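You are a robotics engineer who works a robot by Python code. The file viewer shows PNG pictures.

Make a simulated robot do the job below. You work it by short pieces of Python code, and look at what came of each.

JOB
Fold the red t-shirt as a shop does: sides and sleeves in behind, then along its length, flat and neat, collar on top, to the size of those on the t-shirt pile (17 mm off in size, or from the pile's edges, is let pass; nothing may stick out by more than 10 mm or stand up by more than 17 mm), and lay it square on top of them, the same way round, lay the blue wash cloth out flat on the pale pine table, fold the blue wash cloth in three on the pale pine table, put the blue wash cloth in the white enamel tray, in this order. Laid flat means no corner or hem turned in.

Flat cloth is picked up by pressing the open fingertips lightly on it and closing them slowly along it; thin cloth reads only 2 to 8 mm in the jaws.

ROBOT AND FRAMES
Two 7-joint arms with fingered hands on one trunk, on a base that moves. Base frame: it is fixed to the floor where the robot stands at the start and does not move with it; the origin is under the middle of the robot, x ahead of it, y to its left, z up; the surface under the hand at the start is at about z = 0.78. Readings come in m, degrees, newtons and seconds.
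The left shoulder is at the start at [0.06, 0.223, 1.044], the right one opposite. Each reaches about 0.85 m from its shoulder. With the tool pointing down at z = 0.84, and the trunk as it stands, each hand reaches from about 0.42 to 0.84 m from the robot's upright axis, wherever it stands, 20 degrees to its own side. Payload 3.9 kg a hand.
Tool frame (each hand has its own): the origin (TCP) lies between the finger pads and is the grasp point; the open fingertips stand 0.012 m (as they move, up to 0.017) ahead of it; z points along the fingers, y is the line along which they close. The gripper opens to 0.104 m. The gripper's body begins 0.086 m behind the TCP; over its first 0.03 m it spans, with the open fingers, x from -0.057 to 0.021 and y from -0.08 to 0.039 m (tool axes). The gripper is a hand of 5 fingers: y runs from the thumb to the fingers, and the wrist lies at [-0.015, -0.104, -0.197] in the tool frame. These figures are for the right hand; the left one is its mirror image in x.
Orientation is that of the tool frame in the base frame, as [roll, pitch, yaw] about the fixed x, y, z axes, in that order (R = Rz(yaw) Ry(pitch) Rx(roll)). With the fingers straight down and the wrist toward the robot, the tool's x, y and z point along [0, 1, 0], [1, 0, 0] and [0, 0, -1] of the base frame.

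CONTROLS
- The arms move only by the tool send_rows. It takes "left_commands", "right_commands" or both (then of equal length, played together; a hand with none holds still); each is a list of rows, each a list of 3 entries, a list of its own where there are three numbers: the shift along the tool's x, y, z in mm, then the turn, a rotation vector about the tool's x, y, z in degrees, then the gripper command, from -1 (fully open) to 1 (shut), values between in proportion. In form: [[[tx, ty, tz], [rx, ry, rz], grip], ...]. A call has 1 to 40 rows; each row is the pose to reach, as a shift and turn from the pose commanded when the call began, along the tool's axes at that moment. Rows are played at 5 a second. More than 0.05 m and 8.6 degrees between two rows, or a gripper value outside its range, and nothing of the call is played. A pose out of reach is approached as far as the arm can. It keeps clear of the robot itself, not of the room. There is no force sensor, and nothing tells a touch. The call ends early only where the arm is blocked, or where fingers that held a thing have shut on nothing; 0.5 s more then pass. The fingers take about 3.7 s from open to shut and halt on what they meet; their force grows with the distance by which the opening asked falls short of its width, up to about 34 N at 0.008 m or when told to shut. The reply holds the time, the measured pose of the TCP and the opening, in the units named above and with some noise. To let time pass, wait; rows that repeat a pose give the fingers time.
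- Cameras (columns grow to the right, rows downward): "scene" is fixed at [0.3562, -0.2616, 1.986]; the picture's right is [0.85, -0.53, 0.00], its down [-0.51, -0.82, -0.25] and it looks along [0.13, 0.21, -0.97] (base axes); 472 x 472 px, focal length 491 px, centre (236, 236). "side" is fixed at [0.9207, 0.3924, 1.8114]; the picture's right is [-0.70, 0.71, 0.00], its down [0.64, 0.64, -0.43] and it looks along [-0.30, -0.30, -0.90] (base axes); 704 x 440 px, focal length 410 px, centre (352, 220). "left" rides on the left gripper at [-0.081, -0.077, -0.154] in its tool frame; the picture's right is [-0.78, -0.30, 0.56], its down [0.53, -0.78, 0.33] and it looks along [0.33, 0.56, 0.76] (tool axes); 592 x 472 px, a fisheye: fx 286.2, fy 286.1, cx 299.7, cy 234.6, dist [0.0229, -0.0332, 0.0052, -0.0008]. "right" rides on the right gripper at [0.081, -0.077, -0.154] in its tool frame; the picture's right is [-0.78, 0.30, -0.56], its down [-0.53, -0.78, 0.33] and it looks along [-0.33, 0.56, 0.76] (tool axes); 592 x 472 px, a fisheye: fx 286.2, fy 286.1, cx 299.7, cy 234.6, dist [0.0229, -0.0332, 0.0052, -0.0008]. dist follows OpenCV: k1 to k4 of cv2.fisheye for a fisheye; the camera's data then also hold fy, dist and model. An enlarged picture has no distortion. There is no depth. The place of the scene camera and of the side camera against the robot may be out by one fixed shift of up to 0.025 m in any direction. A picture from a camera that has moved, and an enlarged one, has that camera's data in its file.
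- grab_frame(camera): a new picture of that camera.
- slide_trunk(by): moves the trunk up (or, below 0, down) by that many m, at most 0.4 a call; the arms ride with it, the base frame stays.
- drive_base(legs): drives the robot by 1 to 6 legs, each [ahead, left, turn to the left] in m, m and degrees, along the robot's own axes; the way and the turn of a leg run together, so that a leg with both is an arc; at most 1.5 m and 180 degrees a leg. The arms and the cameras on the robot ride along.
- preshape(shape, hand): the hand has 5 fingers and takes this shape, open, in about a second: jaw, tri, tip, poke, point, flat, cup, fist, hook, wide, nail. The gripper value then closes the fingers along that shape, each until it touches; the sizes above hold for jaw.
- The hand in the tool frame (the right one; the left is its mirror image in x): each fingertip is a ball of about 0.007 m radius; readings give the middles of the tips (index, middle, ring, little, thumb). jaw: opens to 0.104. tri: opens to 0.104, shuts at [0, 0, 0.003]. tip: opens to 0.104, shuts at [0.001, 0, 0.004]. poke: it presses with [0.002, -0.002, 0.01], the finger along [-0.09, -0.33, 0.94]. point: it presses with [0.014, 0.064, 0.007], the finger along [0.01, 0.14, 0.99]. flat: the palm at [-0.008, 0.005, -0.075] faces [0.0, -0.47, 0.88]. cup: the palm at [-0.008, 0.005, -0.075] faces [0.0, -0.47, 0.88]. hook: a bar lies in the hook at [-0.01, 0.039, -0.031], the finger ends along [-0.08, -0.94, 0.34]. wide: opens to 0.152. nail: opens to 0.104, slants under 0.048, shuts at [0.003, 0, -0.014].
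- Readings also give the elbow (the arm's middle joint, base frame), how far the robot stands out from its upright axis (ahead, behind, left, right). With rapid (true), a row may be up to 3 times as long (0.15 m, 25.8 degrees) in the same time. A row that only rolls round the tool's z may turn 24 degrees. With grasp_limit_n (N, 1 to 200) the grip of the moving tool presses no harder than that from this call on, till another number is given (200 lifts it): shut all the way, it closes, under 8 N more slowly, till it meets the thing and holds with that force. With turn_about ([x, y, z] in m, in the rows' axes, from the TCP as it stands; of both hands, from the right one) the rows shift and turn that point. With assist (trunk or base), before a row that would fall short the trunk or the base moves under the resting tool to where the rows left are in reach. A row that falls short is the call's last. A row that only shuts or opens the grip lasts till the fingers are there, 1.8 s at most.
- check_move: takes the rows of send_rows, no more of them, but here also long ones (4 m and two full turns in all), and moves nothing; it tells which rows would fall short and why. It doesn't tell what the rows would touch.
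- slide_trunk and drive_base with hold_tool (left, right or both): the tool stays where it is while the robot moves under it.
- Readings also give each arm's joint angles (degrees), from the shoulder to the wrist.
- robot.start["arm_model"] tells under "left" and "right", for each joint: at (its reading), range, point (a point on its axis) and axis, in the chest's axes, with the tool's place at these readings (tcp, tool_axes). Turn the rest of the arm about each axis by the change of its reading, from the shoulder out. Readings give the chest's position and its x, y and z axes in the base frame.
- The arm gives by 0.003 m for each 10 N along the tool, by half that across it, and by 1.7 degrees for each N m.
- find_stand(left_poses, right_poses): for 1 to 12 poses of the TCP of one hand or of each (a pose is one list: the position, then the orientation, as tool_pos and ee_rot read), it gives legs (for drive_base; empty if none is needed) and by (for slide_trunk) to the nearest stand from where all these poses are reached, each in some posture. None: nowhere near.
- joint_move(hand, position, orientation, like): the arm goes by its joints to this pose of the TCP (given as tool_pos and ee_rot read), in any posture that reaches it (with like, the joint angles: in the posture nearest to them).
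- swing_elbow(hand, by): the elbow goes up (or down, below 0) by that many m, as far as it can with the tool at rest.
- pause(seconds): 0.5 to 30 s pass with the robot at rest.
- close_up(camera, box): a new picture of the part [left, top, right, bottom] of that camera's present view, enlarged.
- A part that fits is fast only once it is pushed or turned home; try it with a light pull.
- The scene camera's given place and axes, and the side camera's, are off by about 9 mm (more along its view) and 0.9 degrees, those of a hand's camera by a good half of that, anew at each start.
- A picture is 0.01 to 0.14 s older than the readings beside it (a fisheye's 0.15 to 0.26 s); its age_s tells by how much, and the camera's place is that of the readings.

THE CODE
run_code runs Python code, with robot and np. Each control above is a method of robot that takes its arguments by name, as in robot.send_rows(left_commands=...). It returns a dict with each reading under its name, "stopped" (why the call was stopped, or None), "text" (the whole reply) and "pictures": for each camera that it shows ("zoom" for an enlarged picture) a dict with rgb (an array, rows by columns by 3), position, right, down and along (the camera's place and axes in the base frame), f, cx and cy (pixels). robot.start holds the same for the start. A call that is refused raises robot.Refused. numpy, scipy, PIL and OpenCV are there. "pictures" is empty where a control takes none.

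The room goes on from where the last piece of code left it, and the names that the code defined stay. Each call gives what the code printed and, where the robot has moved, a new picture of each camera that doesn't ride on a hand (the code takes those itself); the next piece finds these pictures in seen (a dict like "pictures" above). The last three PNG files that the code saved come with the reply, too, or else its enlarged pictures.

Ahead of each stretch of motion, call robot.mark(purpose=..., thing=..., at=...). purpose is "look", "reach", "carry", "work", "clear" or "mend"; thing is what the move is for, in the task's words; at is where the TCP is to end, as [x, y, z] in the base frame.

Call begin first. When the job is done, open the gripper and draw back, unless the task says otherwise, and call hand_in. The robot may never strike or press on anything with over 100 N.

Request:
begin()

```text
The code runs in /workdir/runs/start0.
time_s: 0.0
left_tool_pos: [0.5324, 0.1663, 1.0092]
left_ee_rot: [180.0, 0.0, 90.0]
left_grip_width: 0.1037
left_shape: jaw
left_fingertips: [[-0.006, 0.058, 0.0041], [0.0105, 0.0582, 0.0044], [0.0278, 0.0601, 0.0004], [0.0422, 0.0567, -0.0195], [-0.0001, -0.059, 0.0017]]
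left_joint angles: [105.4, 42.3, -65.7, 108.2, 68.6, -98.5, 59.3]
left_elbow: [0.313, 0.43, 1.076]
right_tool_pos: [0.5172, -0.2369, 1.0938]
right_ee_rot: [-179.9, 0.0, 90.0]
right_grip_width: 0.1037
right_shape: jaw
right_fingertips: [[0.0061, 0.0577, 0.003], [-0.0109, 0.0594, 0.0039], [-0.027, 0.0591, -0.0002], [-0.0427, 0.057, -0.0192], [-0.0002, -0.0585, 0.0021]]
right_joint angles: [121.5, 50.5, -71.1, 101.5, -98.5, 98.4, -131.2]
right_elbow: [0.266, -0.464, 1.132]
trunk travel left (down, up): [-0.169, 0.222]
robot x, y, heading: [-0.0029, -0.0033, 0.4]
stands out: [0.61, 0.42, 0.5, 0.54]
chest position: [0.0231, -0.0003, 1.0507]
chest axes: [[0.9842, 0.0001, -0.1772], [0.0, 1.0, 0.0003], [0.1772, -0.0003, 0.9842]]
at 0 s; pictures: scene, side
```

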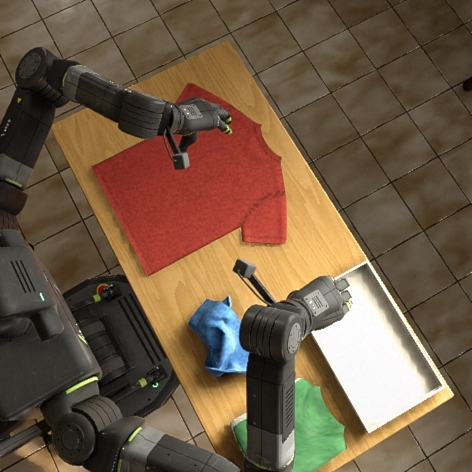

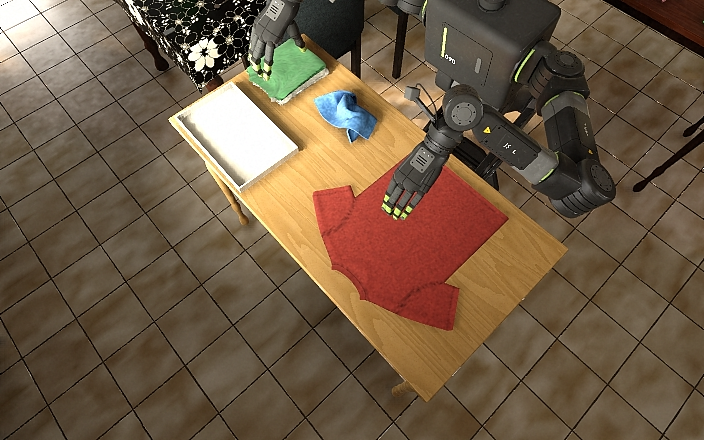

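```python
import numpy as np, cv2
from PIL import Image
print(robot.start.keys())
print(robot.start['text'][:3000])
print({k:{kk:(vv if kk!='rgb' else vv.shape) for kk,vv in v.items()} for k,v in robot.start['pictures'].items()})
r1=robot.close_up(camera='side',box=[220,20,400,160])
r2=robot.close_up(camera='side',box=[290,140,530,350])
r3=robot.close_up(camera='scene',box=[170,280,370,472])
print(r1['text'])
print({kk:(vv if kk!='rgb' else vv.shape) for kk,vv in r1['pictures']['zoom'].items()})
print(robot.start['arm_model'])
```

```text
dict_keys(['stopped', 'text', 'time_s', 'left_tool_pos', 'left_ee_rot', 'left_grip_width', 'left_shape', 'left_fingertips', 'left_joint angles', 'left_elbow', 'right_tool_pos', 'right_ee_rot', 'right_grip_width', 'right_shape', 'right_fingertips', 'right_joint angles', 'right_elbow', 'trunk travel left (down, up)', 'robot x, y, heading', 'stands out', 'chest position', 'chest axes', 'pictures', 'arm_model'])
time_s: 0.0
left_tool_pos: [0.5324, 0.1663, 1.0092]
left_ee_rot: [180.0, 0.0, 90.0]
left_grip_width: 0.1037
left_shape: jaw
left_fingertips: [[-0.006, 0.058, 0.0041], [0.0105, 0.0582, 0.0044], [0.0278, 0.0601, 0.0004], [0.0422, 0.0567, -0.0195], [-0.0001, -0.059, 0.0017]]
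left_joint angles: [105.4, 42.3, -65.7, 108.2, 68.6, -98.5, 59.3]
left_elbow: [0.313, 0.43, 1.076]
right_tool_pos: [0.5172, -0.2369, 1.0938]
right_ee_rot: [-179.9, 0.0, 90.0]
right_grip_width: 0.1037
right_shape: jaw
right_fingertips: [[0.0061, 0.0577, 0.003], [-0.0109, 0.0594, 0.0039], [-0.027, 0.0591, -0.0002], [-0.0427, 0.057, -0.0192], [-0.0002, -0.0585, 0.0021]]
right_joint angles: [121.5, 50.5, -71.1, 101.5, -98.5, 98.4, -131.2]
right_elbow: [0.266, -0.464, 1.132]
trunk travel left (down, up): [-0.169, 0.222]
robot x, y, heading: [-0.0029, -0.0033, 0.4]
stands out: [0.61, 0.42, 0.5, 0.54]
chest position: [0.0231, -0.0003, 1.0507]
chest axes: [[0.9842, 0.0001, -0.1772], [0.0, 1.0, 0.0003], [0.1772, -0.0003, 0.9842]]
{'scene': {'position': array([ 0.3562, -0.2616,  1.986 ]), 'right': array([ 0.8482, -0.5297,  0.    ]), 'down': array([-0.5133, -0.8219, -0.2469]), 'along': array([ 0.1308,  0.2094, -0.969 ]), 'f': 491.4, 'cx': 236.0, 'cy': 236.0, 'age_s': 0.101, 'rgb': (472, 472, 3)}, 'right': {'position': array([ 0.4403, -0.1558,  1.249 ]), 'right': array([ 0.2951, -0.7774,  0.5555]), 'down': array([-0.7773, -0.5334, -0.3334]), 'along': array([ 0.5555, -0.3335, -0.7617]), 'f': 286.2, 'cx': 299.7, 'cy': 234.6, 'fy': 286.1, 'dist': array([ 0.0229, -0.0332,  0.0052, -0.0008]), 'model': 'fisheye', 'age_s': 0.211, 'rgb': (472, 592, 3)}, 'left': {'position': array([0.4546, 0.0849, 1.1635]), 'right': array([-0.296 , -0.7753, -0.558 ]), 'down': array([-0.7766,  0.5354, -0.3321]), 'along': array([ 0.5562,  0.335 , -0.7606]), 'f': 286.2, 'cx': 299.7, 'cy': 234.6, 'fy': 286.1, 'dist': array([ 0.0229, -0.0332,  0.0052, -0.0008]), 'model': 'fisheye', 'age_s': 0.223, 'rgb': (472, 592, 3)}, 'side': {'position': array([0.9207, 0.3924, 1.8114]), 'right': array([-0.7024,  0.7118,  0.    ]),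 'down': array([ 0.644 ,  0.6354, -0.4261]), 'along': array([-0.3033, -0.2993, -0.9047]), 'f': 409.6, 'cx': 352.0, 'cy': 220.0, 'age_s': 0.085, 'rgb': (440, 704, 3)}}
3.14 times; it has an f, cx and cy of its own
{'position': array([0.9207, 0.3924, 1.8114]), 'right': array([-0.7024,  0.7118,  0.    ]), 'down': array([ 0.644 ,  0.6354, -0.4261]), 'along': array([-0.3033, -0.2993, -0.9047]), 'f': 1287.3, 'cx': 484.0, 'cy': 628.6, 'age_s': 0.085, 'rgb': (440, 704, 3)}
{'left': {'at': [105.39, 42.3, -65.67, 108.16, 68.55, -98.49, 59.27], 'range': [[-66.0, 170.0], [-23.0, 147.0], [-147.0, 147.0], [2.0, 144.0], [-164.0, 164.0], [-115.0, 115.0], [-172.0, 172.0]], 'point': [[0.0377, 0.1538, 0.0003], [0.0377, 0.2233, 0.0003], [0.1077, 0.2895, 0.0197], [0.2808, 0.4304, 0.0762], [0.32, 0.3567, 0.1291], [0.3683, 0.1819, 0.2261], [0.4087, 0.1819, 0.1888]], 'axis': [[-0.0001, -1.0, 0.0003], [-0.2674, 0.0003, 0.9636], [-0.7127, -0.6731, -0.1976], [0.5108, -0.305, -0.8038], [-0.2347, 0.85, -0.4717], [-0.583, -0.5113, -0.6314], [-0.7347, 0.0, 0.6784]], 'slides': [False, False, False, False, False, False, False], 'tcp': [0.5062, 0.1669, 0.0507], 'tool_axes': [[-0.0003, 1.0, -0.0003], [0.9839, 0.0003, 0.1785], [0.1785, -0.0002, -0.9839]]}, 'right': {'at': [121.48, 50.48, -71.14, 101.47, -98.46, 98.39, -131.23], 'range': [[-66.0, 170.0], [-23.0, 147.0], [-147.0, 147.0], [2.0, 144.0], [-164.0, 164.0], [-115.0, 115.0], [-172.0, 172.0]], 'point': [[0.0376, -0.1532, 0.0004], [0.0376, -0.2228, 0.0004], [0.0909, -0.2986, 0.0332], [0.2242, -0.4634, 0.1229], [0.2691, -0.4042, 0.188], [0.3381, -0.2512, 0.3068], [0.3785, -0.2512, 0.2695]], 'axis': [[-0.0001, -1.0, 0.0003], [0.524, -0.0003, -0.8517], [0.5419, -0.7714, 0.3337], [-0.7082, -0.2054, 0.6754], [0.3356, 0.7437, 0.5782], [-0.5101, 0.6595, -0.5522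], [0.7345, -0.0001, -0.6786]], 'slides': [False, False, False, False, False, False, False], 'tcp': [0.4761, -0.2362, 0.1314], 'tool_axes': [[0.0004, 1.0, 0.0003], [0.984, -0.0005, 0.1782], [0.1782, 0.0002, -0.984]]}}
at 0 s; pictures: 002_zoom.png, 003_zoom.png, 004_zoom.png
```

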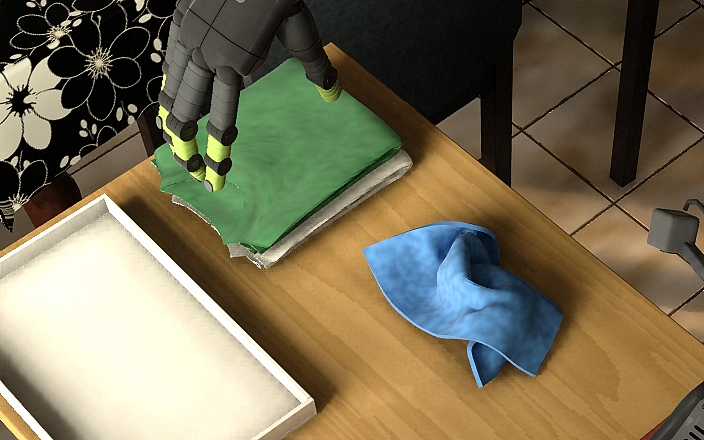

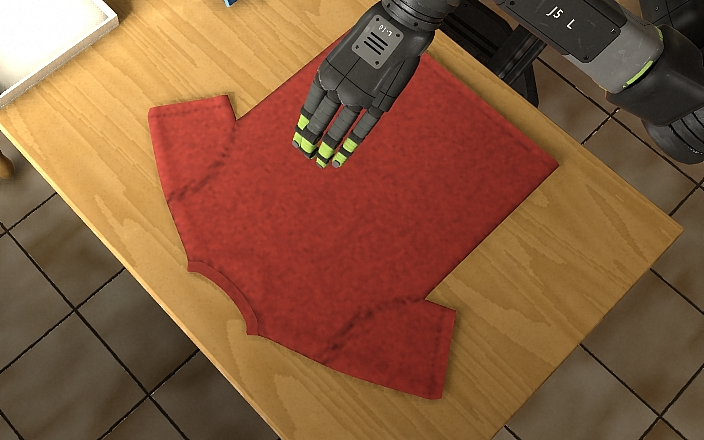

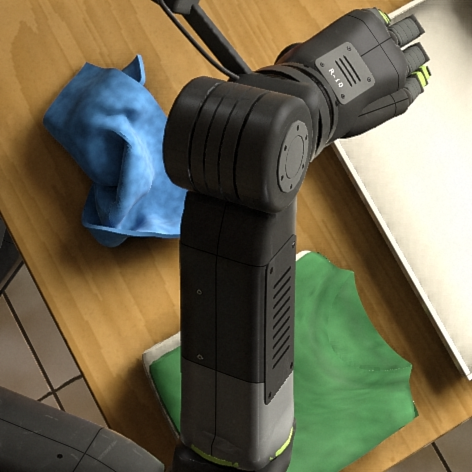

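```python
from scipy.spatial.transform import Rotation as Rot
def proj(p,P):
    P=np.asarray(P,float); d=P-np.array(p['position'])
    x=d@np.array(p['right']); y=d@np.array(p['down']); z=d@np.array(p['along'])
    if p.get('model')=='fisheye':
        r=np.hypot(x,y); th=np.arctan2(r,z); k=p['dist']
        td=th*(1+k[0]*th**2+k[1]*th**4+k[2]*th**6+k[3]*th**8)
        s=td/np.maximum(r,1e-9)
        u=p['cx']+p['f']*x*s; v=p['cy']+p['fy']*y*s
        u=np.where(th<1.45,u,-1e4)
        return np.stack([u,v],-1)
    return np.stack([p['cx']+p['f']*x/z,p['cy']+p['f']*y/z],-1)
def ray(p,uv):
    u,v=uv
    x=(u-p['cx'])/p['f']; y=(v-p['cy'])/p.get('fy',p['f'])
    if p.get('model')=='fisheye':
        td=np.hypot(x,y); th=td; k=p['dist']
        for _ in range(30): th=td/(1+k[0]*th**2+k[1]*th**4+k[2]*th**6+k[3]*th**8)
        s=np.sin(th)/max(td,1e-9); d=np.array(p['right'])*x*s+np.array(p['down'])*y*s+np.array(p['along'])*np.cos(th)
    else: d=np.array(p['right'])*x+np.array(p['down'])*y+np.array(p['along'])
    return np.array(p['position']),d/np.linalg.norm(d)
def hit(p,uv,z=0.78):
    o,d=ray(p,uv); return o+d*(z-o[2])/d[2]
def tri(*obs):
    A=np.zeros((3,3));b=np.zeros(3);rs=[]
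    for p,uv in obs:
        o,d=ray(p,uv);M=np.eye(3)-np.outer(d,d);A+=M;b+=M@o;rs.append((o,M))
    X=np.linalg.solve(A,b); return X,[round(float(np.linalg.norm(M@(X-o))),4) for o,M in rs]
def ortho(p,x0,x1,y0,y1,z=0.78,s=1000,grid=0.05,name=None):
    # picture up = +x, picture left = +y
    H=int(round((x1-x0)*s));W=int(round((y1-y0)*s))
    X,Y=np.meshgrid(x1-(np.arange(H)+.5)/s,y1-(np.arange(W)+.5)/s,indexing='ij')
    uv=proj(p,np.stack([X,Y,np.full_like(X,z)],-1)).astype(np.float32)
    im=cv2.remap(np.ascontiguousarray(p['rgb']),uv[...,0]-.5,uv[...,1]-.5,cv2.INTER_CUBIC)
    if grid:
        ov=im.copy()
        for x in np.arange(np.ceil(x0/grid)*grid,x1,grid):
            r=int((x1-x)*s);cv2.line(ov,(0,r),(W,r),(255,255,255),1);cv2.putText(im,'%.2f'%x,(2,r-2),0,0.4,(255,255,0),1);cv2.putText(ov,'%.2f'%x,(2,r-2),0,0.4,(255,255,0),1)
        for y in np.arange(np.ceil(y0/grid)*grid,y1,grid):
            c=int((y1-y)*s);cv2.line(ov,(c,0),(c,H),(255,255,255),1);cv2.putText(im,'%.2f'%y,(c+2,12),0,0.4,(255,255,0),1);cv2.putText(ov,'%.2f'%y,(c+2,12),0,0.4,(255,255,0),1)
        im=cv2.addWeighted(im,0.72,ov,0.28,0)
    if name: Image.fromarray(im).save(name)
    return im
S=robot.start['pictures']
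a=ortho(S['scene'],0.25,0.95,-0.7,0.65,name='a.png')
b=ortho(S['side'],0.25,0.95,-0.7,0.65,name='b.png')
Image.fromarray(np.hstack([S['left']['rgb'],S['right']['rgb']])).save('c.png')
```

```text
at 0 s; pictures: a.png, b.png, c.png
```

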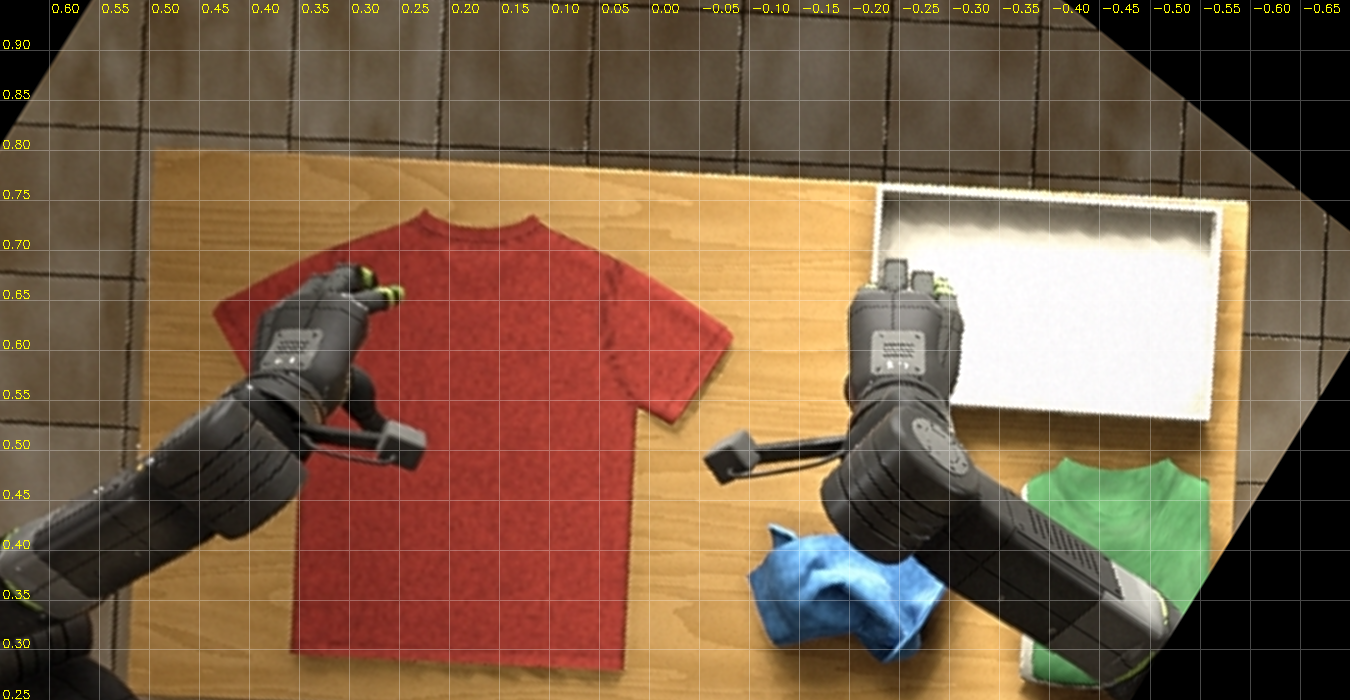

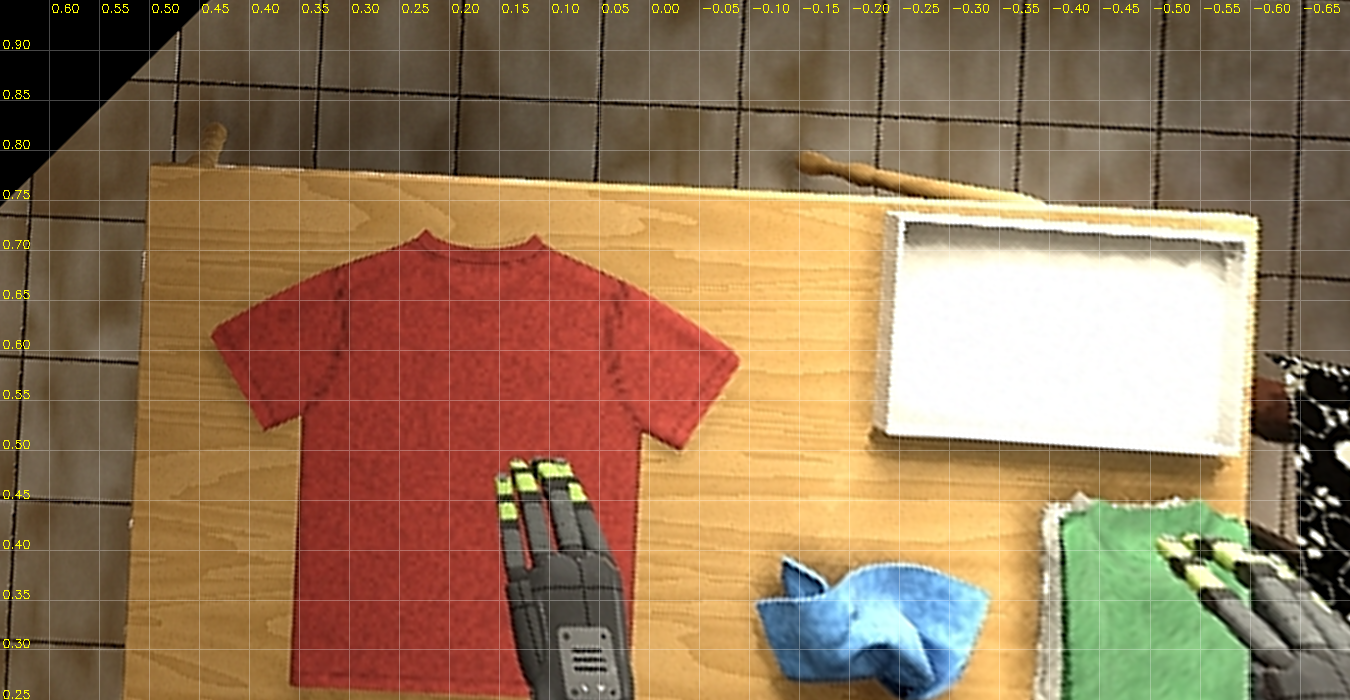

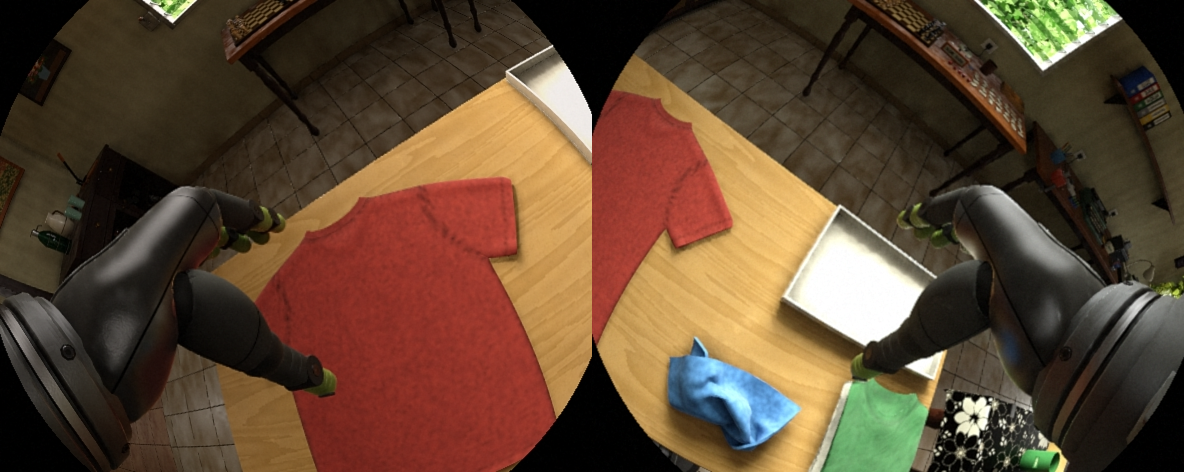

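```python
a=ortho(S['left'],0.15,0.85,-0.7,0.65,name='a.png')
b=ortho(S['right'],0.15,0.85,-0.7,0.65,name='b.png')
z1=robot.close_up(camera='side',box=[235,30,345,115])['pictures']['zoom']
z2=robot.close_up(camera='scene',box=[220,360,360,472])['pictures']['zoom']
z3=robot.close_up(camera='side',box=[310,240,420,325])['pictures']['zoom']
z4=robot.close_up(camera='scene',box=[230,100,310,180])['pictures']['zoom']
print(z1['rgb'].shape,z2['rgb'].shape)
Image.fromarray(np.vstack([np.hstack([z1['rgb'],z2['rgb'][:440]]),np.hstack([z3['rgb'],z4['rgb'][:440]])])).save('c.png')
```

```text
(440, 704, 3) (472, 472, 3)
at 0 s; pictures: a.png, b.png, c.png
```

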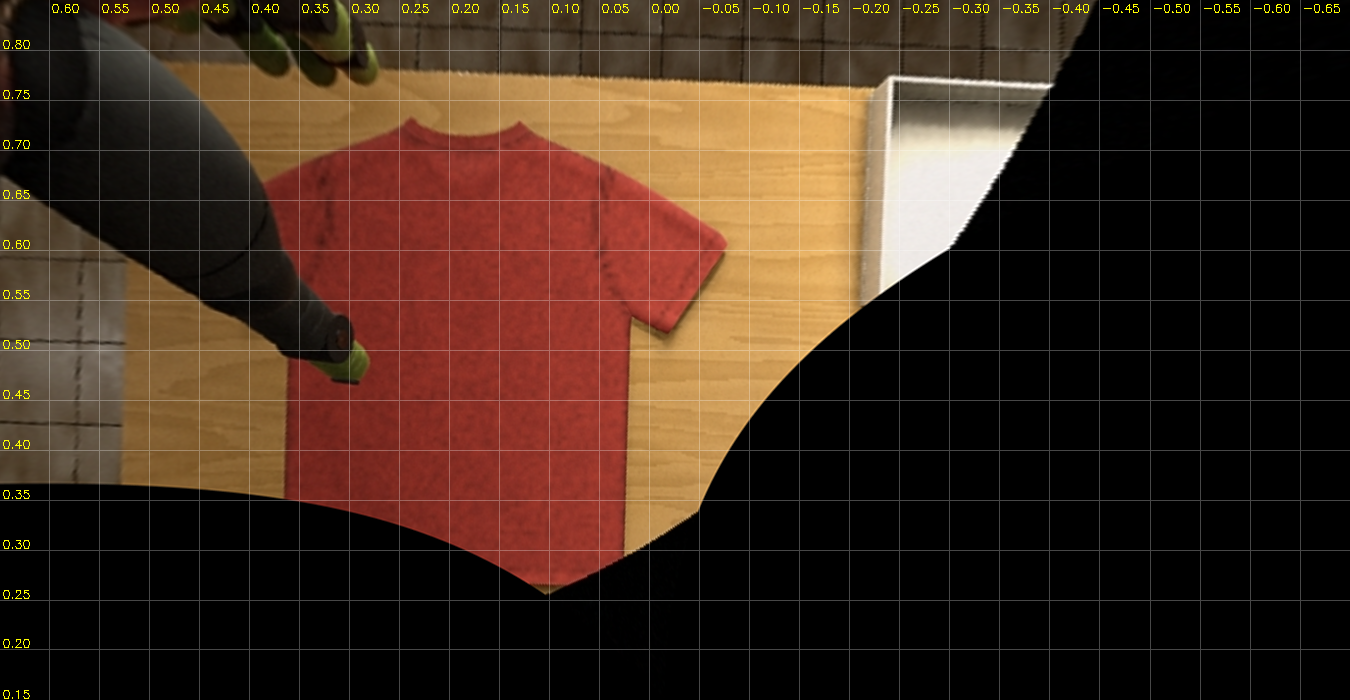

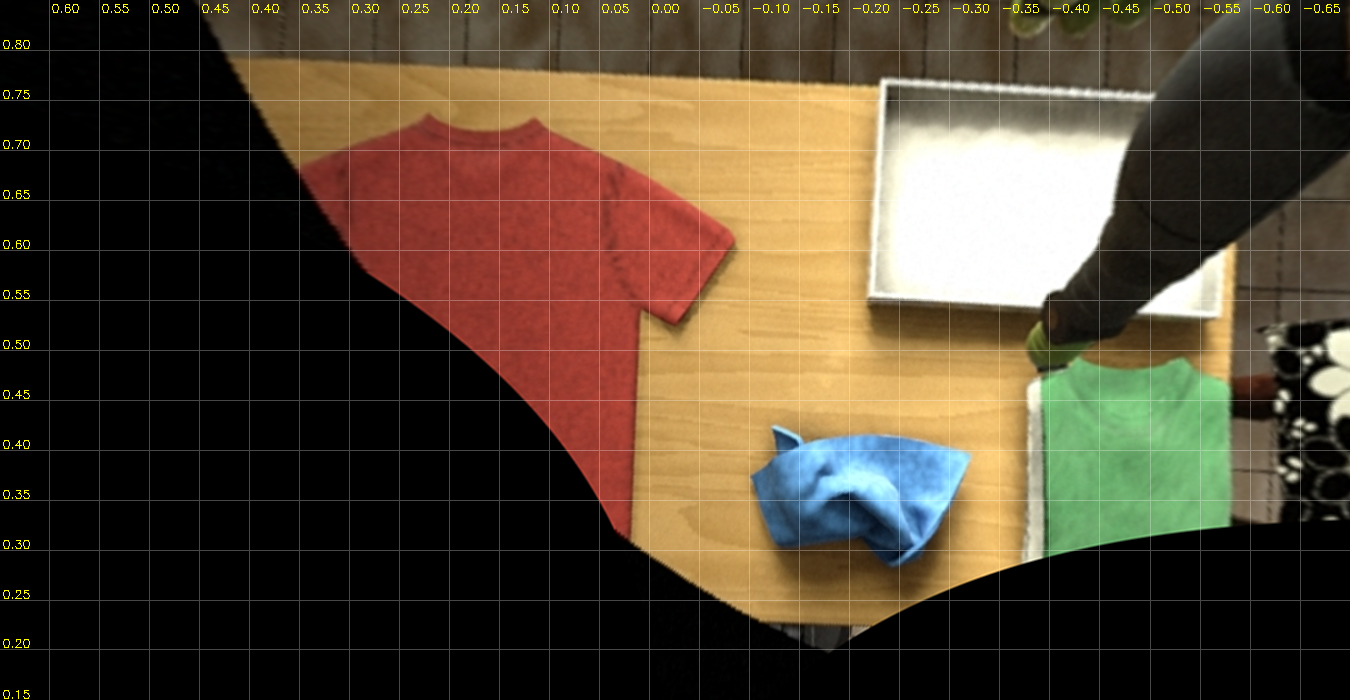

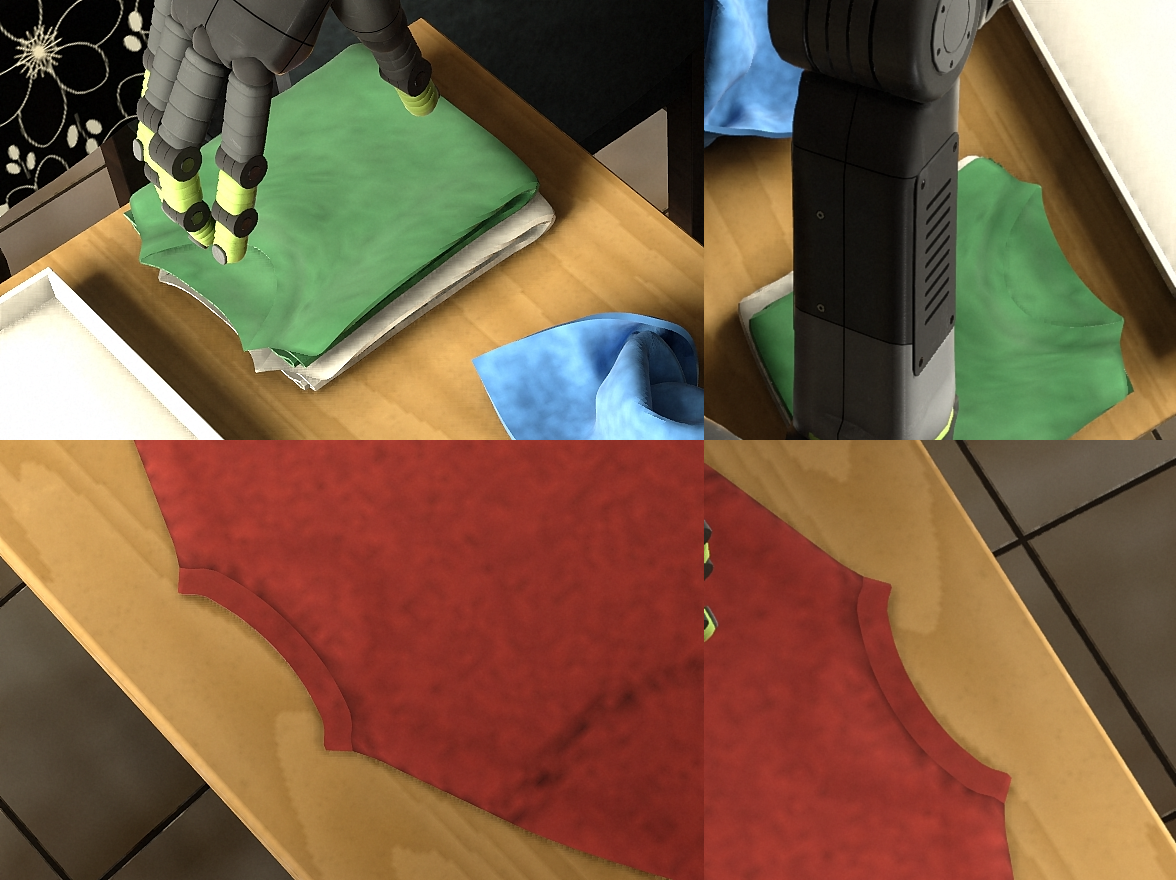

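```python
a=ortho(S['side'],-1.6,1.2,-1.8,1.5,z=0,s=300,grid=0.2,name='a.png')
b=ortho(S['scene'],-0.8,1.2,-1.3,1.5,z=0,s=300,grid=0.2,name='b.png')
z1=robot.close_up(camera='side',box=[300,0,704,250])['pictures']['zoom']
Image.fromarray(z1['rgb']).save('c.png')
AM=robot.start['arm_model']
def fk(h,q):
    m=AM[h]; T=np.eye(4); pts=[];axs=[]
    for i in range(7):
        ax=np.array(m['axis'][i]);ax=ax/np.linalg.norm(ax);p=np.array(m['point'][i])
        pts.append(T[:3,:3]@p+T[:3,3]);axs.append(T[:3,:3]@ax)
        R=Rot.from_rotvec(ax*np.radians(q[i]-m['at'][i])).as_matrix()
        A=np.eye(4);A[:3,:3]=R;A[:3,3]=p-R@p;T=T@A
    return T[:3,:3]@np.array(m['tcp'])+T[:3,3],T[:3,:3]@np.array(m['tool_axes']).T,np.array(pts),np.array(axs)
st=robot.start
C=np.array(st['chest axes']).T;c0=np.array(st['chest position'])
for h in ['left','right']:
    p,R,pts,_=fk(h,st[h+'_joint angles']);print(C@p+c0,np.round(C@R,3),np.round(pts@C.T+c0,3))
```

```text
[0.52997203 0.16646986 1.01074497] [[ 0.     1.     0.001]
 [ 1.    -0.     0.   ]
 [ 0.     0.001 -1.   ]] [[0.06  0.154 1.044]
 [0.06  0.223 1.044]
 [0.133 0.289 1.051]
 [0.313 0.43  1.076]
 [0.361 0.356 1.121]
 [0.425 0.181 1.208]
 [0.459 0.181 1.164]]
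[ 0.51491626 -0.23660875  1.09598361] [[ 0.001  1.     0.002]
 [ 1.    -0.001  0.001]
 [ 0.001  0.002 -1.   ]] [[ 0.06  -0.153  1.044]
 [ 0.06  -0.223  1.044]
 [ 0.118 -0.299  1.067]
 [ 0.265 -0.464  1.132]
 [ 0.321 -0.405  1.188]
 [ 0.41  -0.252  1.293]
 [ 0.443 -0.252  1.249]]
at 0 s; pictures: a.png, b.png, c.png
```

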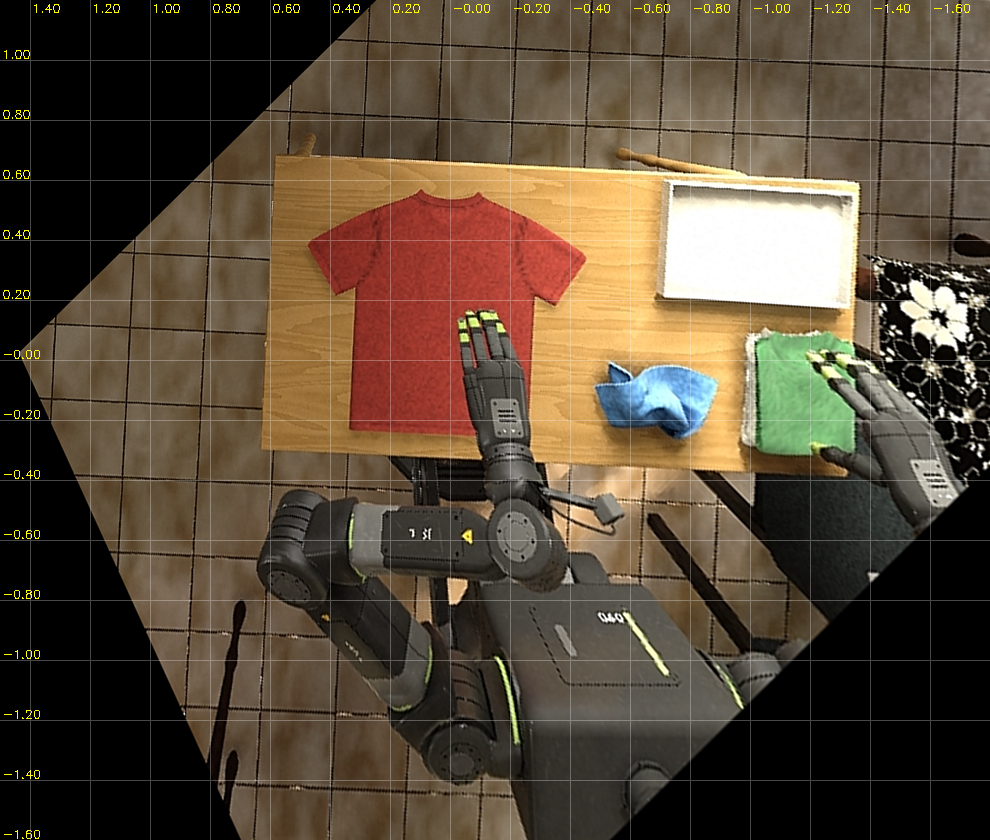

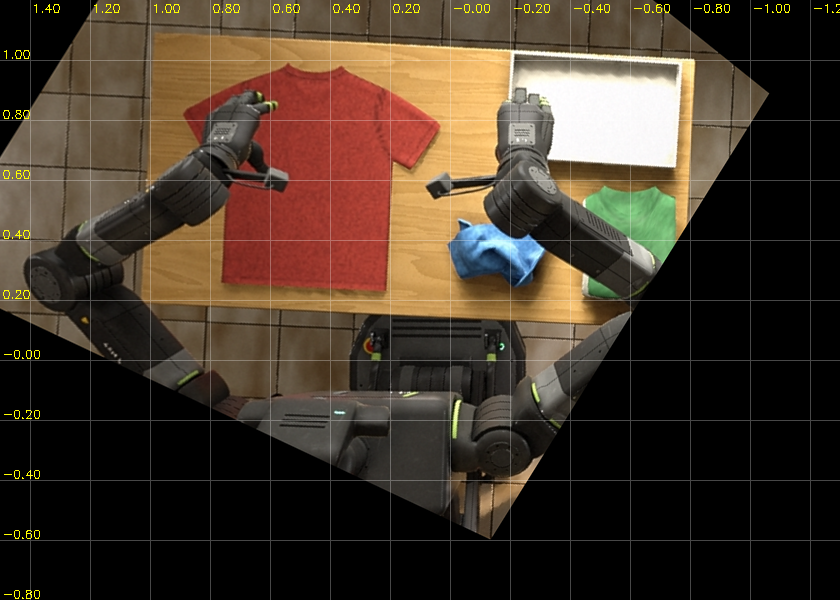

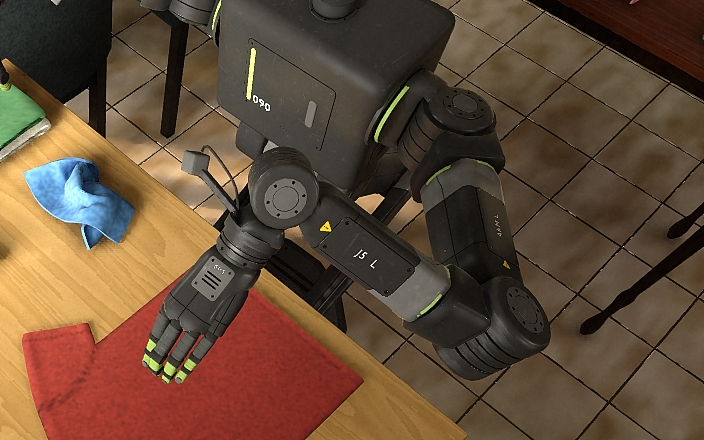

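```python
for uv in [(560,0),(704,55),(620,25)]:
    print(uv,hit(S['side'],uv,0).round(2),hit(S['side'],uv,0.75).round(2))
def poseof(r,h): return np.array(r[h+'_tool_pos']),Rot.from_euler('xyz',r[h+'_ee_rot'],degrees=True).as_matrix()
def tipsof(r,h):
    p,R=poseof(r,h); return np.array(r[h+'_fingertips'])@R.T+p
def zoomat(cam,P,half=30,base=None):
    b=base if base is not None else robot.grab_frame(camera=cam)['pictures'][cam]
    H,W=b['rgb'].shape[:2]
    u,v=proj(b,P); hw=half*W/H
    u=min(max(u,hw),W-hw);v=min(max(v,half),H-half)
    return robot.close_up(camera=cam,box=[int(u-hw),int(v-half),int(u+hw),int(v+half)])['pictures']['zoom']
def draw(p,Ps,col=(255,0,255),r=None):
    im=np.ascontiguousarray(p['rgb'].copy())
    for i,P in enumerate(Ps):
        u,v=proj(p,P)
        if not (abs(u)<5000 and abs(v)<5000): continue
        rr=int(0.007*p['f']/np.linalg.norm(np.array(P)-p['position'])) if r is None else r
        cv2.circle(im,(int(round(u-.5)),int(round(v-.5))),rr,col,1);cv2.putText(im,str(i),(int(u)+rr,int(v)),0,0.4,col,1)
    return im
Z={}
ims=[]
for cam in ['side','scene']:
    row=[]
    for h in ['left','right']:
        T=tipsof(st,h);z=zoomat(cam,T.mean(0)*0.6+T[4]*0.4,half=42,base=S[cam]);Z[cam,h]=z;row.append(draw(z,T))
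    Image.fromarray(np.hstack(row)).save(cam+'.png')
Image.fromarray(cv2.resize(np.hstack([draw(S[h],tipsof(st,h))[150:430,(150 if h=='left' else 190):(400 if h=='left' else 440)] for h in ['left','right']]),None,fx=3,fy=3,interpolation=cv2.INTER_CUBIC)).save('c.png')
```

```text
(560, 0) [-1.78 -0.36  0.  ] [-0.66 -0.05  0.75]
(704, 55) [-1.96  0.53  0.  ] [-0.77  0.47  0.75]
(620, 25) [-1.84  0.04  0.  ] [-0.7   0.19  0.75]
at 0 s; pictures: side.png, scene.png, c.png
```

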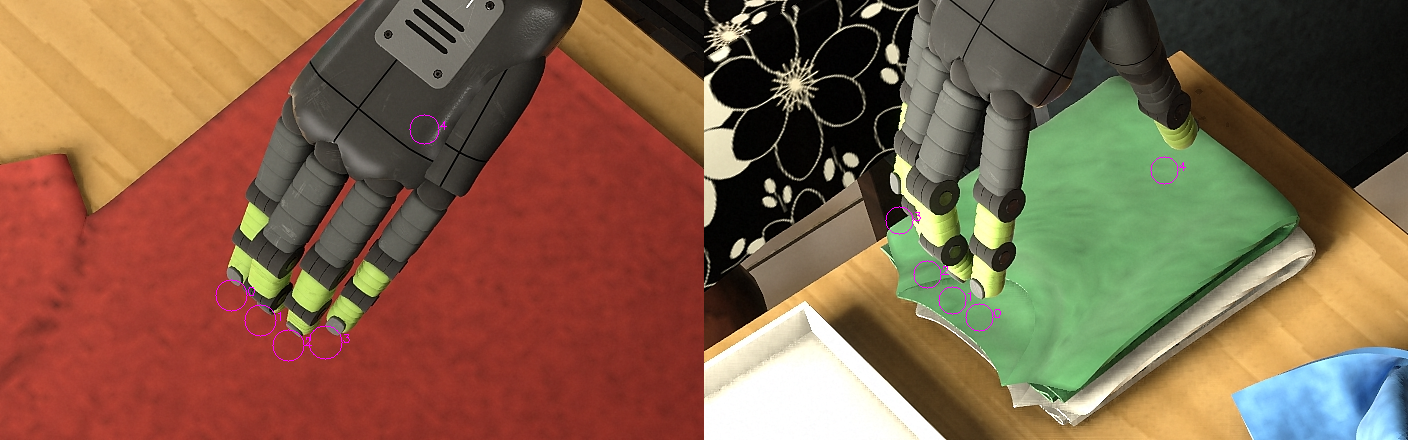

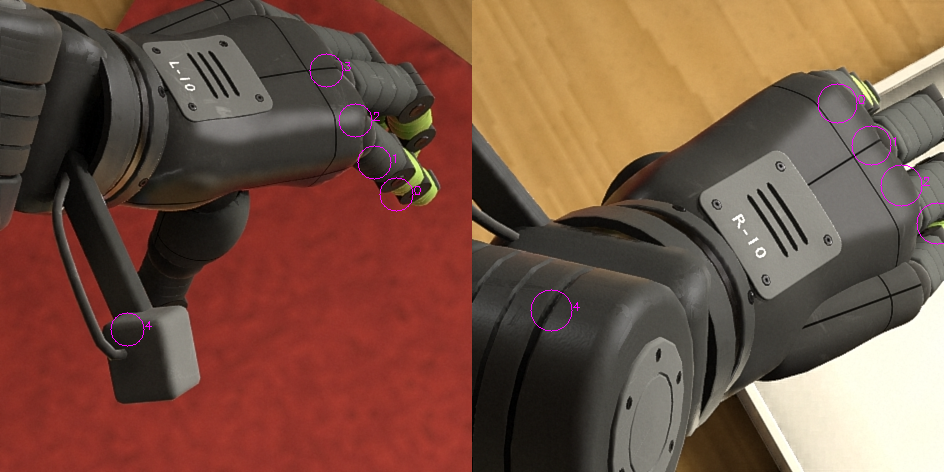

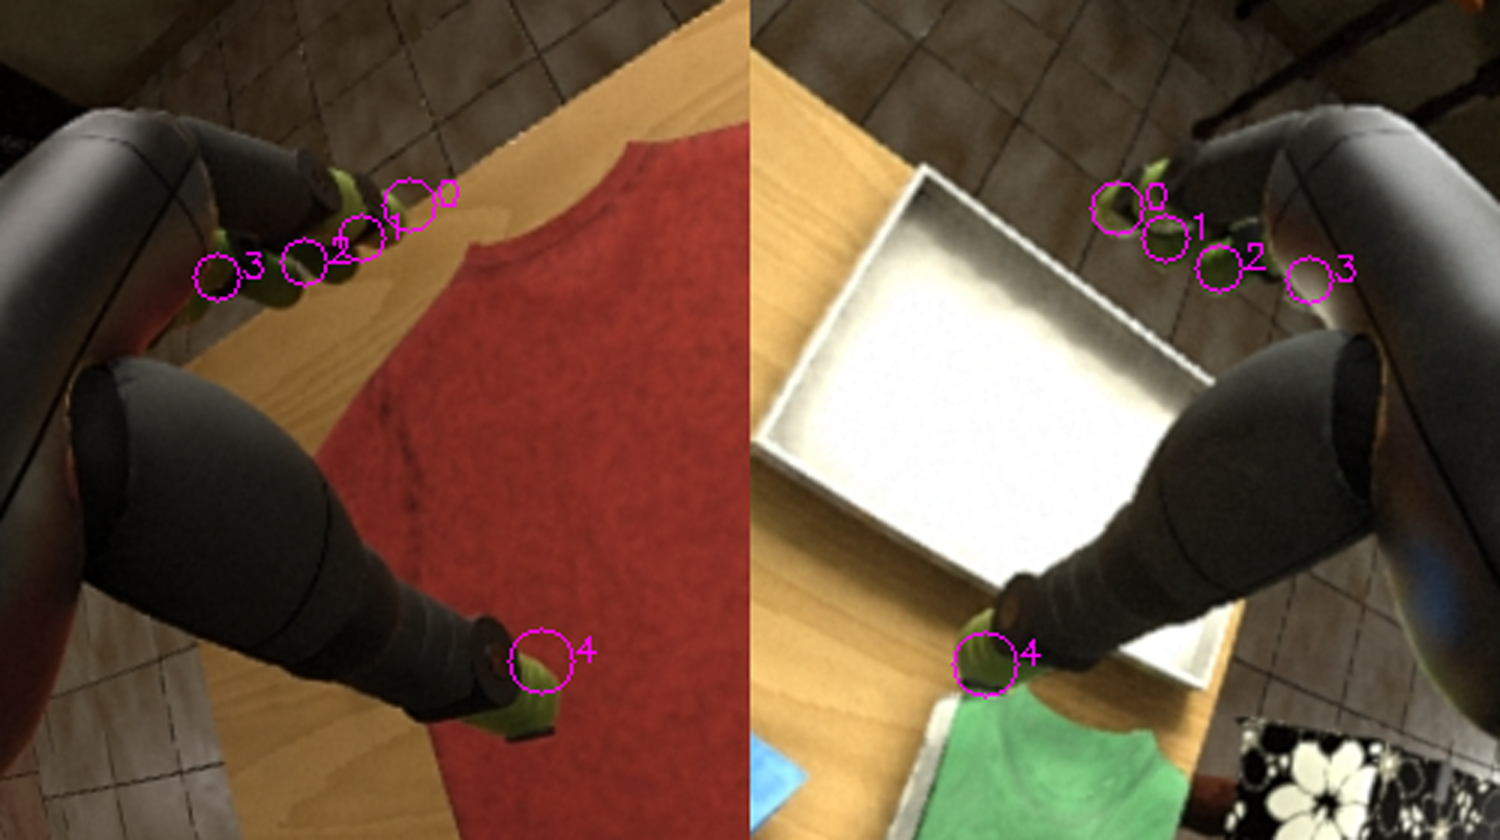

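```python
z1=robot.close_up(camera='side',box=[520,0,704,130])['pictures']['zoom']
im=(255*(z1['rgb']/255.)**0.55).astype(np.uint8)
Image.fromarray(im).save('a.png')
row=[];row2=[]
for h in ['left','right']:
    T=tipsof(st,h)
    z=zoomat(h,T[1],half=40,base=S[h]);Z[h,'f']=z
    z2=zoomat(h,T[4],half=40,base=S[h]);Z[h,'t']=z2
    g=lambda z:dict(z,rgb=(255*(z['rgb']/255.)**0.55).astype(np.uint8))
    row.append(draw(g(z),T));row2.append(draw(g(z2),T))
print({k:v for k,v in z.items() if k!='rgb'})
Image.fromarray(np.vstack([np.hstack(row),np.hstack(row2)])).save('b.png')
```

```text
{'position': array([ 0.4403, -0.1558,  1.249 ]), 'right': array([ 0.2951, -0.7774,  0.5555]), 'down': array([-0.7773, -0.5334, -0.3334]), 'along': array([ 0.5555, -0.3335, -0.7617]), 'f': 1631.2, 'cx': 124.7, 'cy': 329.1, 'age_s': 0.211}
at 0 s; pictures: a.png, b.png
```

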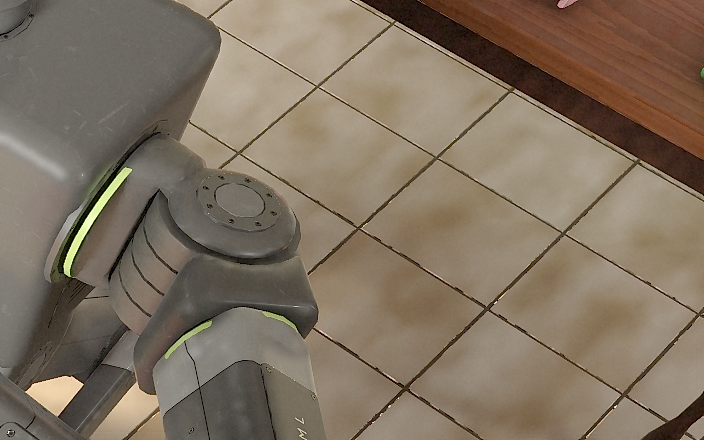

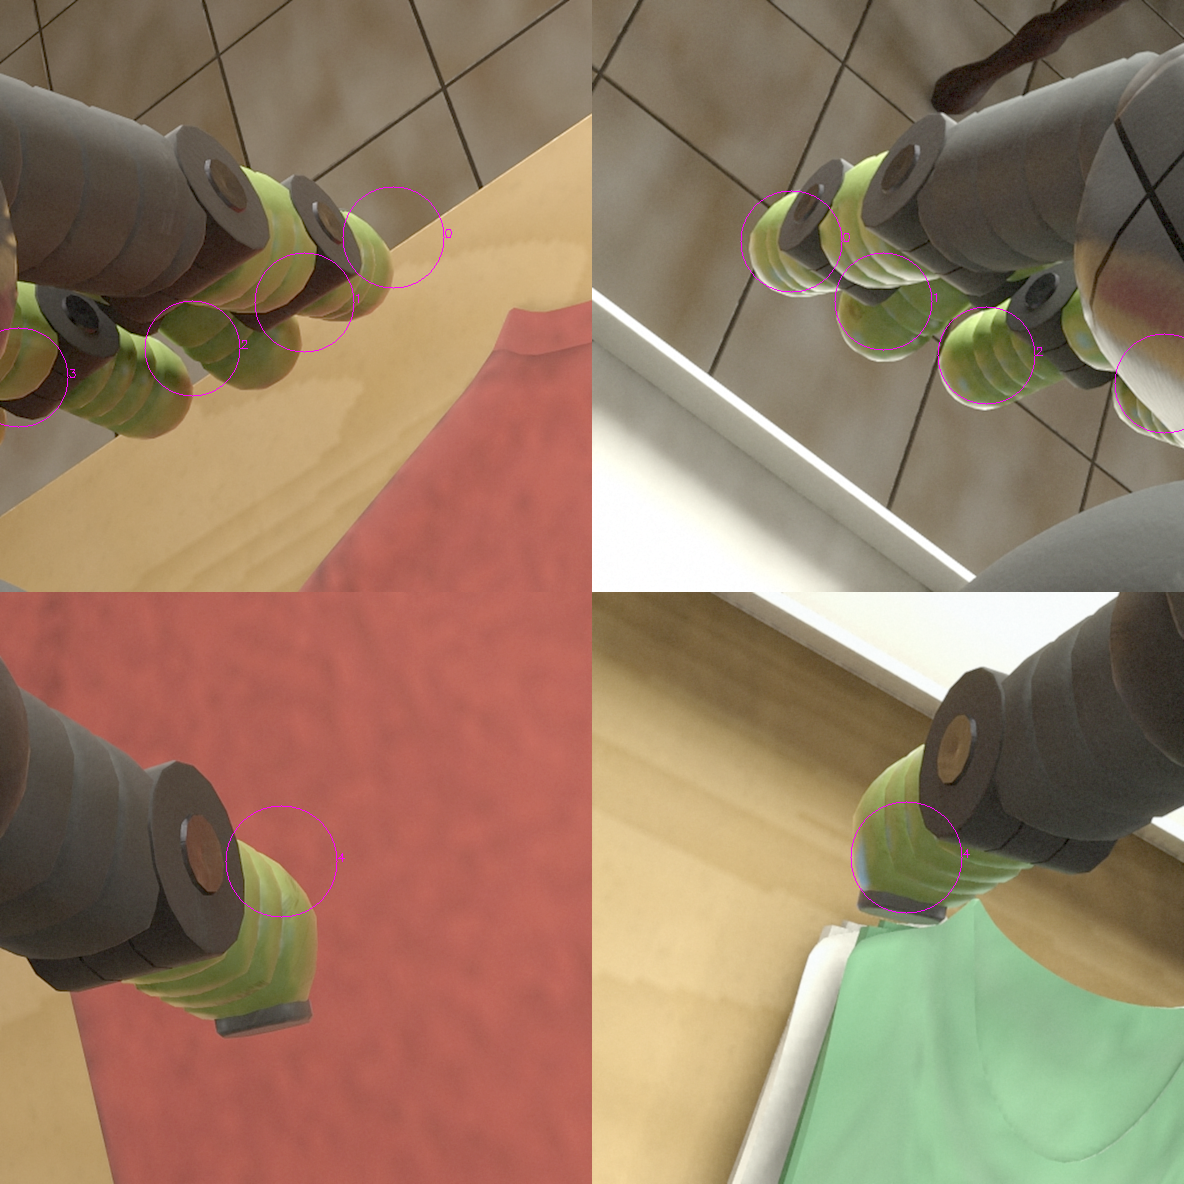

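```python
def tiles(cam,box,step):
    out=[];H,W=S[cam]['rgb'].shape[:2]
    sx=step*W/H if cam=='side' else step
    nx=max(1,int(np.ceil((box[2]-box[0])/sx)));ny=max(1,int(np.ceil((box[3]-box[1])/step)))
    xs=np.linspace(box[0],box[2],nx+1);ys=np.linspace(box[1],box[3],ny+1)
    for i in range(nx):
        for j in range(ny):
            b=[max(0,int(xs[i]-3)),max(0,int(ys[j]-3)),min(W,int(xs[i+1]+3)),min(H,int(ys[j+1]+3))]
            try: out.append(robot.close_up(camera=cam,box=b)['pictures']['zoom'])
            except robot.Refused as e: print('ref',b,e)
    return out
def mosaic(ps,x0,x1,y0,y1,z=0.78,s=1000):
    H=int(round((x1-x0)*s));W=int(round((y1-y0)*s))
    X,Y=np.meshgrid(x1-(np.arange(H)+.5)/s,y1-(np.arange(W)+.5)/s,indexing='ij')
    P=np.stack([X,Y,np.full_like(X,z)],-1)
    out=np.zeros((H,W,3),np.uint8);best=np.zeros((H,W))
    for p in ps:
        uv=proj(p,P).astype(np.float32);h,w=p['rgb'].shape[:2]
        front=((P-p['position'])@p['along'])>0.01
        m=np.minimum(np.minimum(uv[...,0],w-uv[...,0]),np.minimum(uv[...,1],h-uv[...,1]))*front
        im=cv2.remap(np.ascontiguousarray(p['rgb']),uv[...,0]-.5,uv[...,1]-.5,cv2.INTER_LINEAR)
        k=m>best;out[k]=im[k];best[k]=m[k]
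    return out
TL={'side':tiles('side',[0,0,704,440],110),'scene':tiles('scene',[0,0,472,472],118),'left':tiles('left',[200,40,560,472],120),'right':tiles('right',[20,40,380,472],120)}
REG=(0.15,0.85,-0.65,0.58)
MO={c:mosaic(TL[c],*REG,s=1000) for c in TL}
Image.fromarray(np.vstack([MO['side'],MO['scene']])).save('a.png')
Image.fromarray(np.vstack([MO['left'],MO['right']])).save('b.png')
```

```text
at 0 s; pictures: a.png, b.png
```

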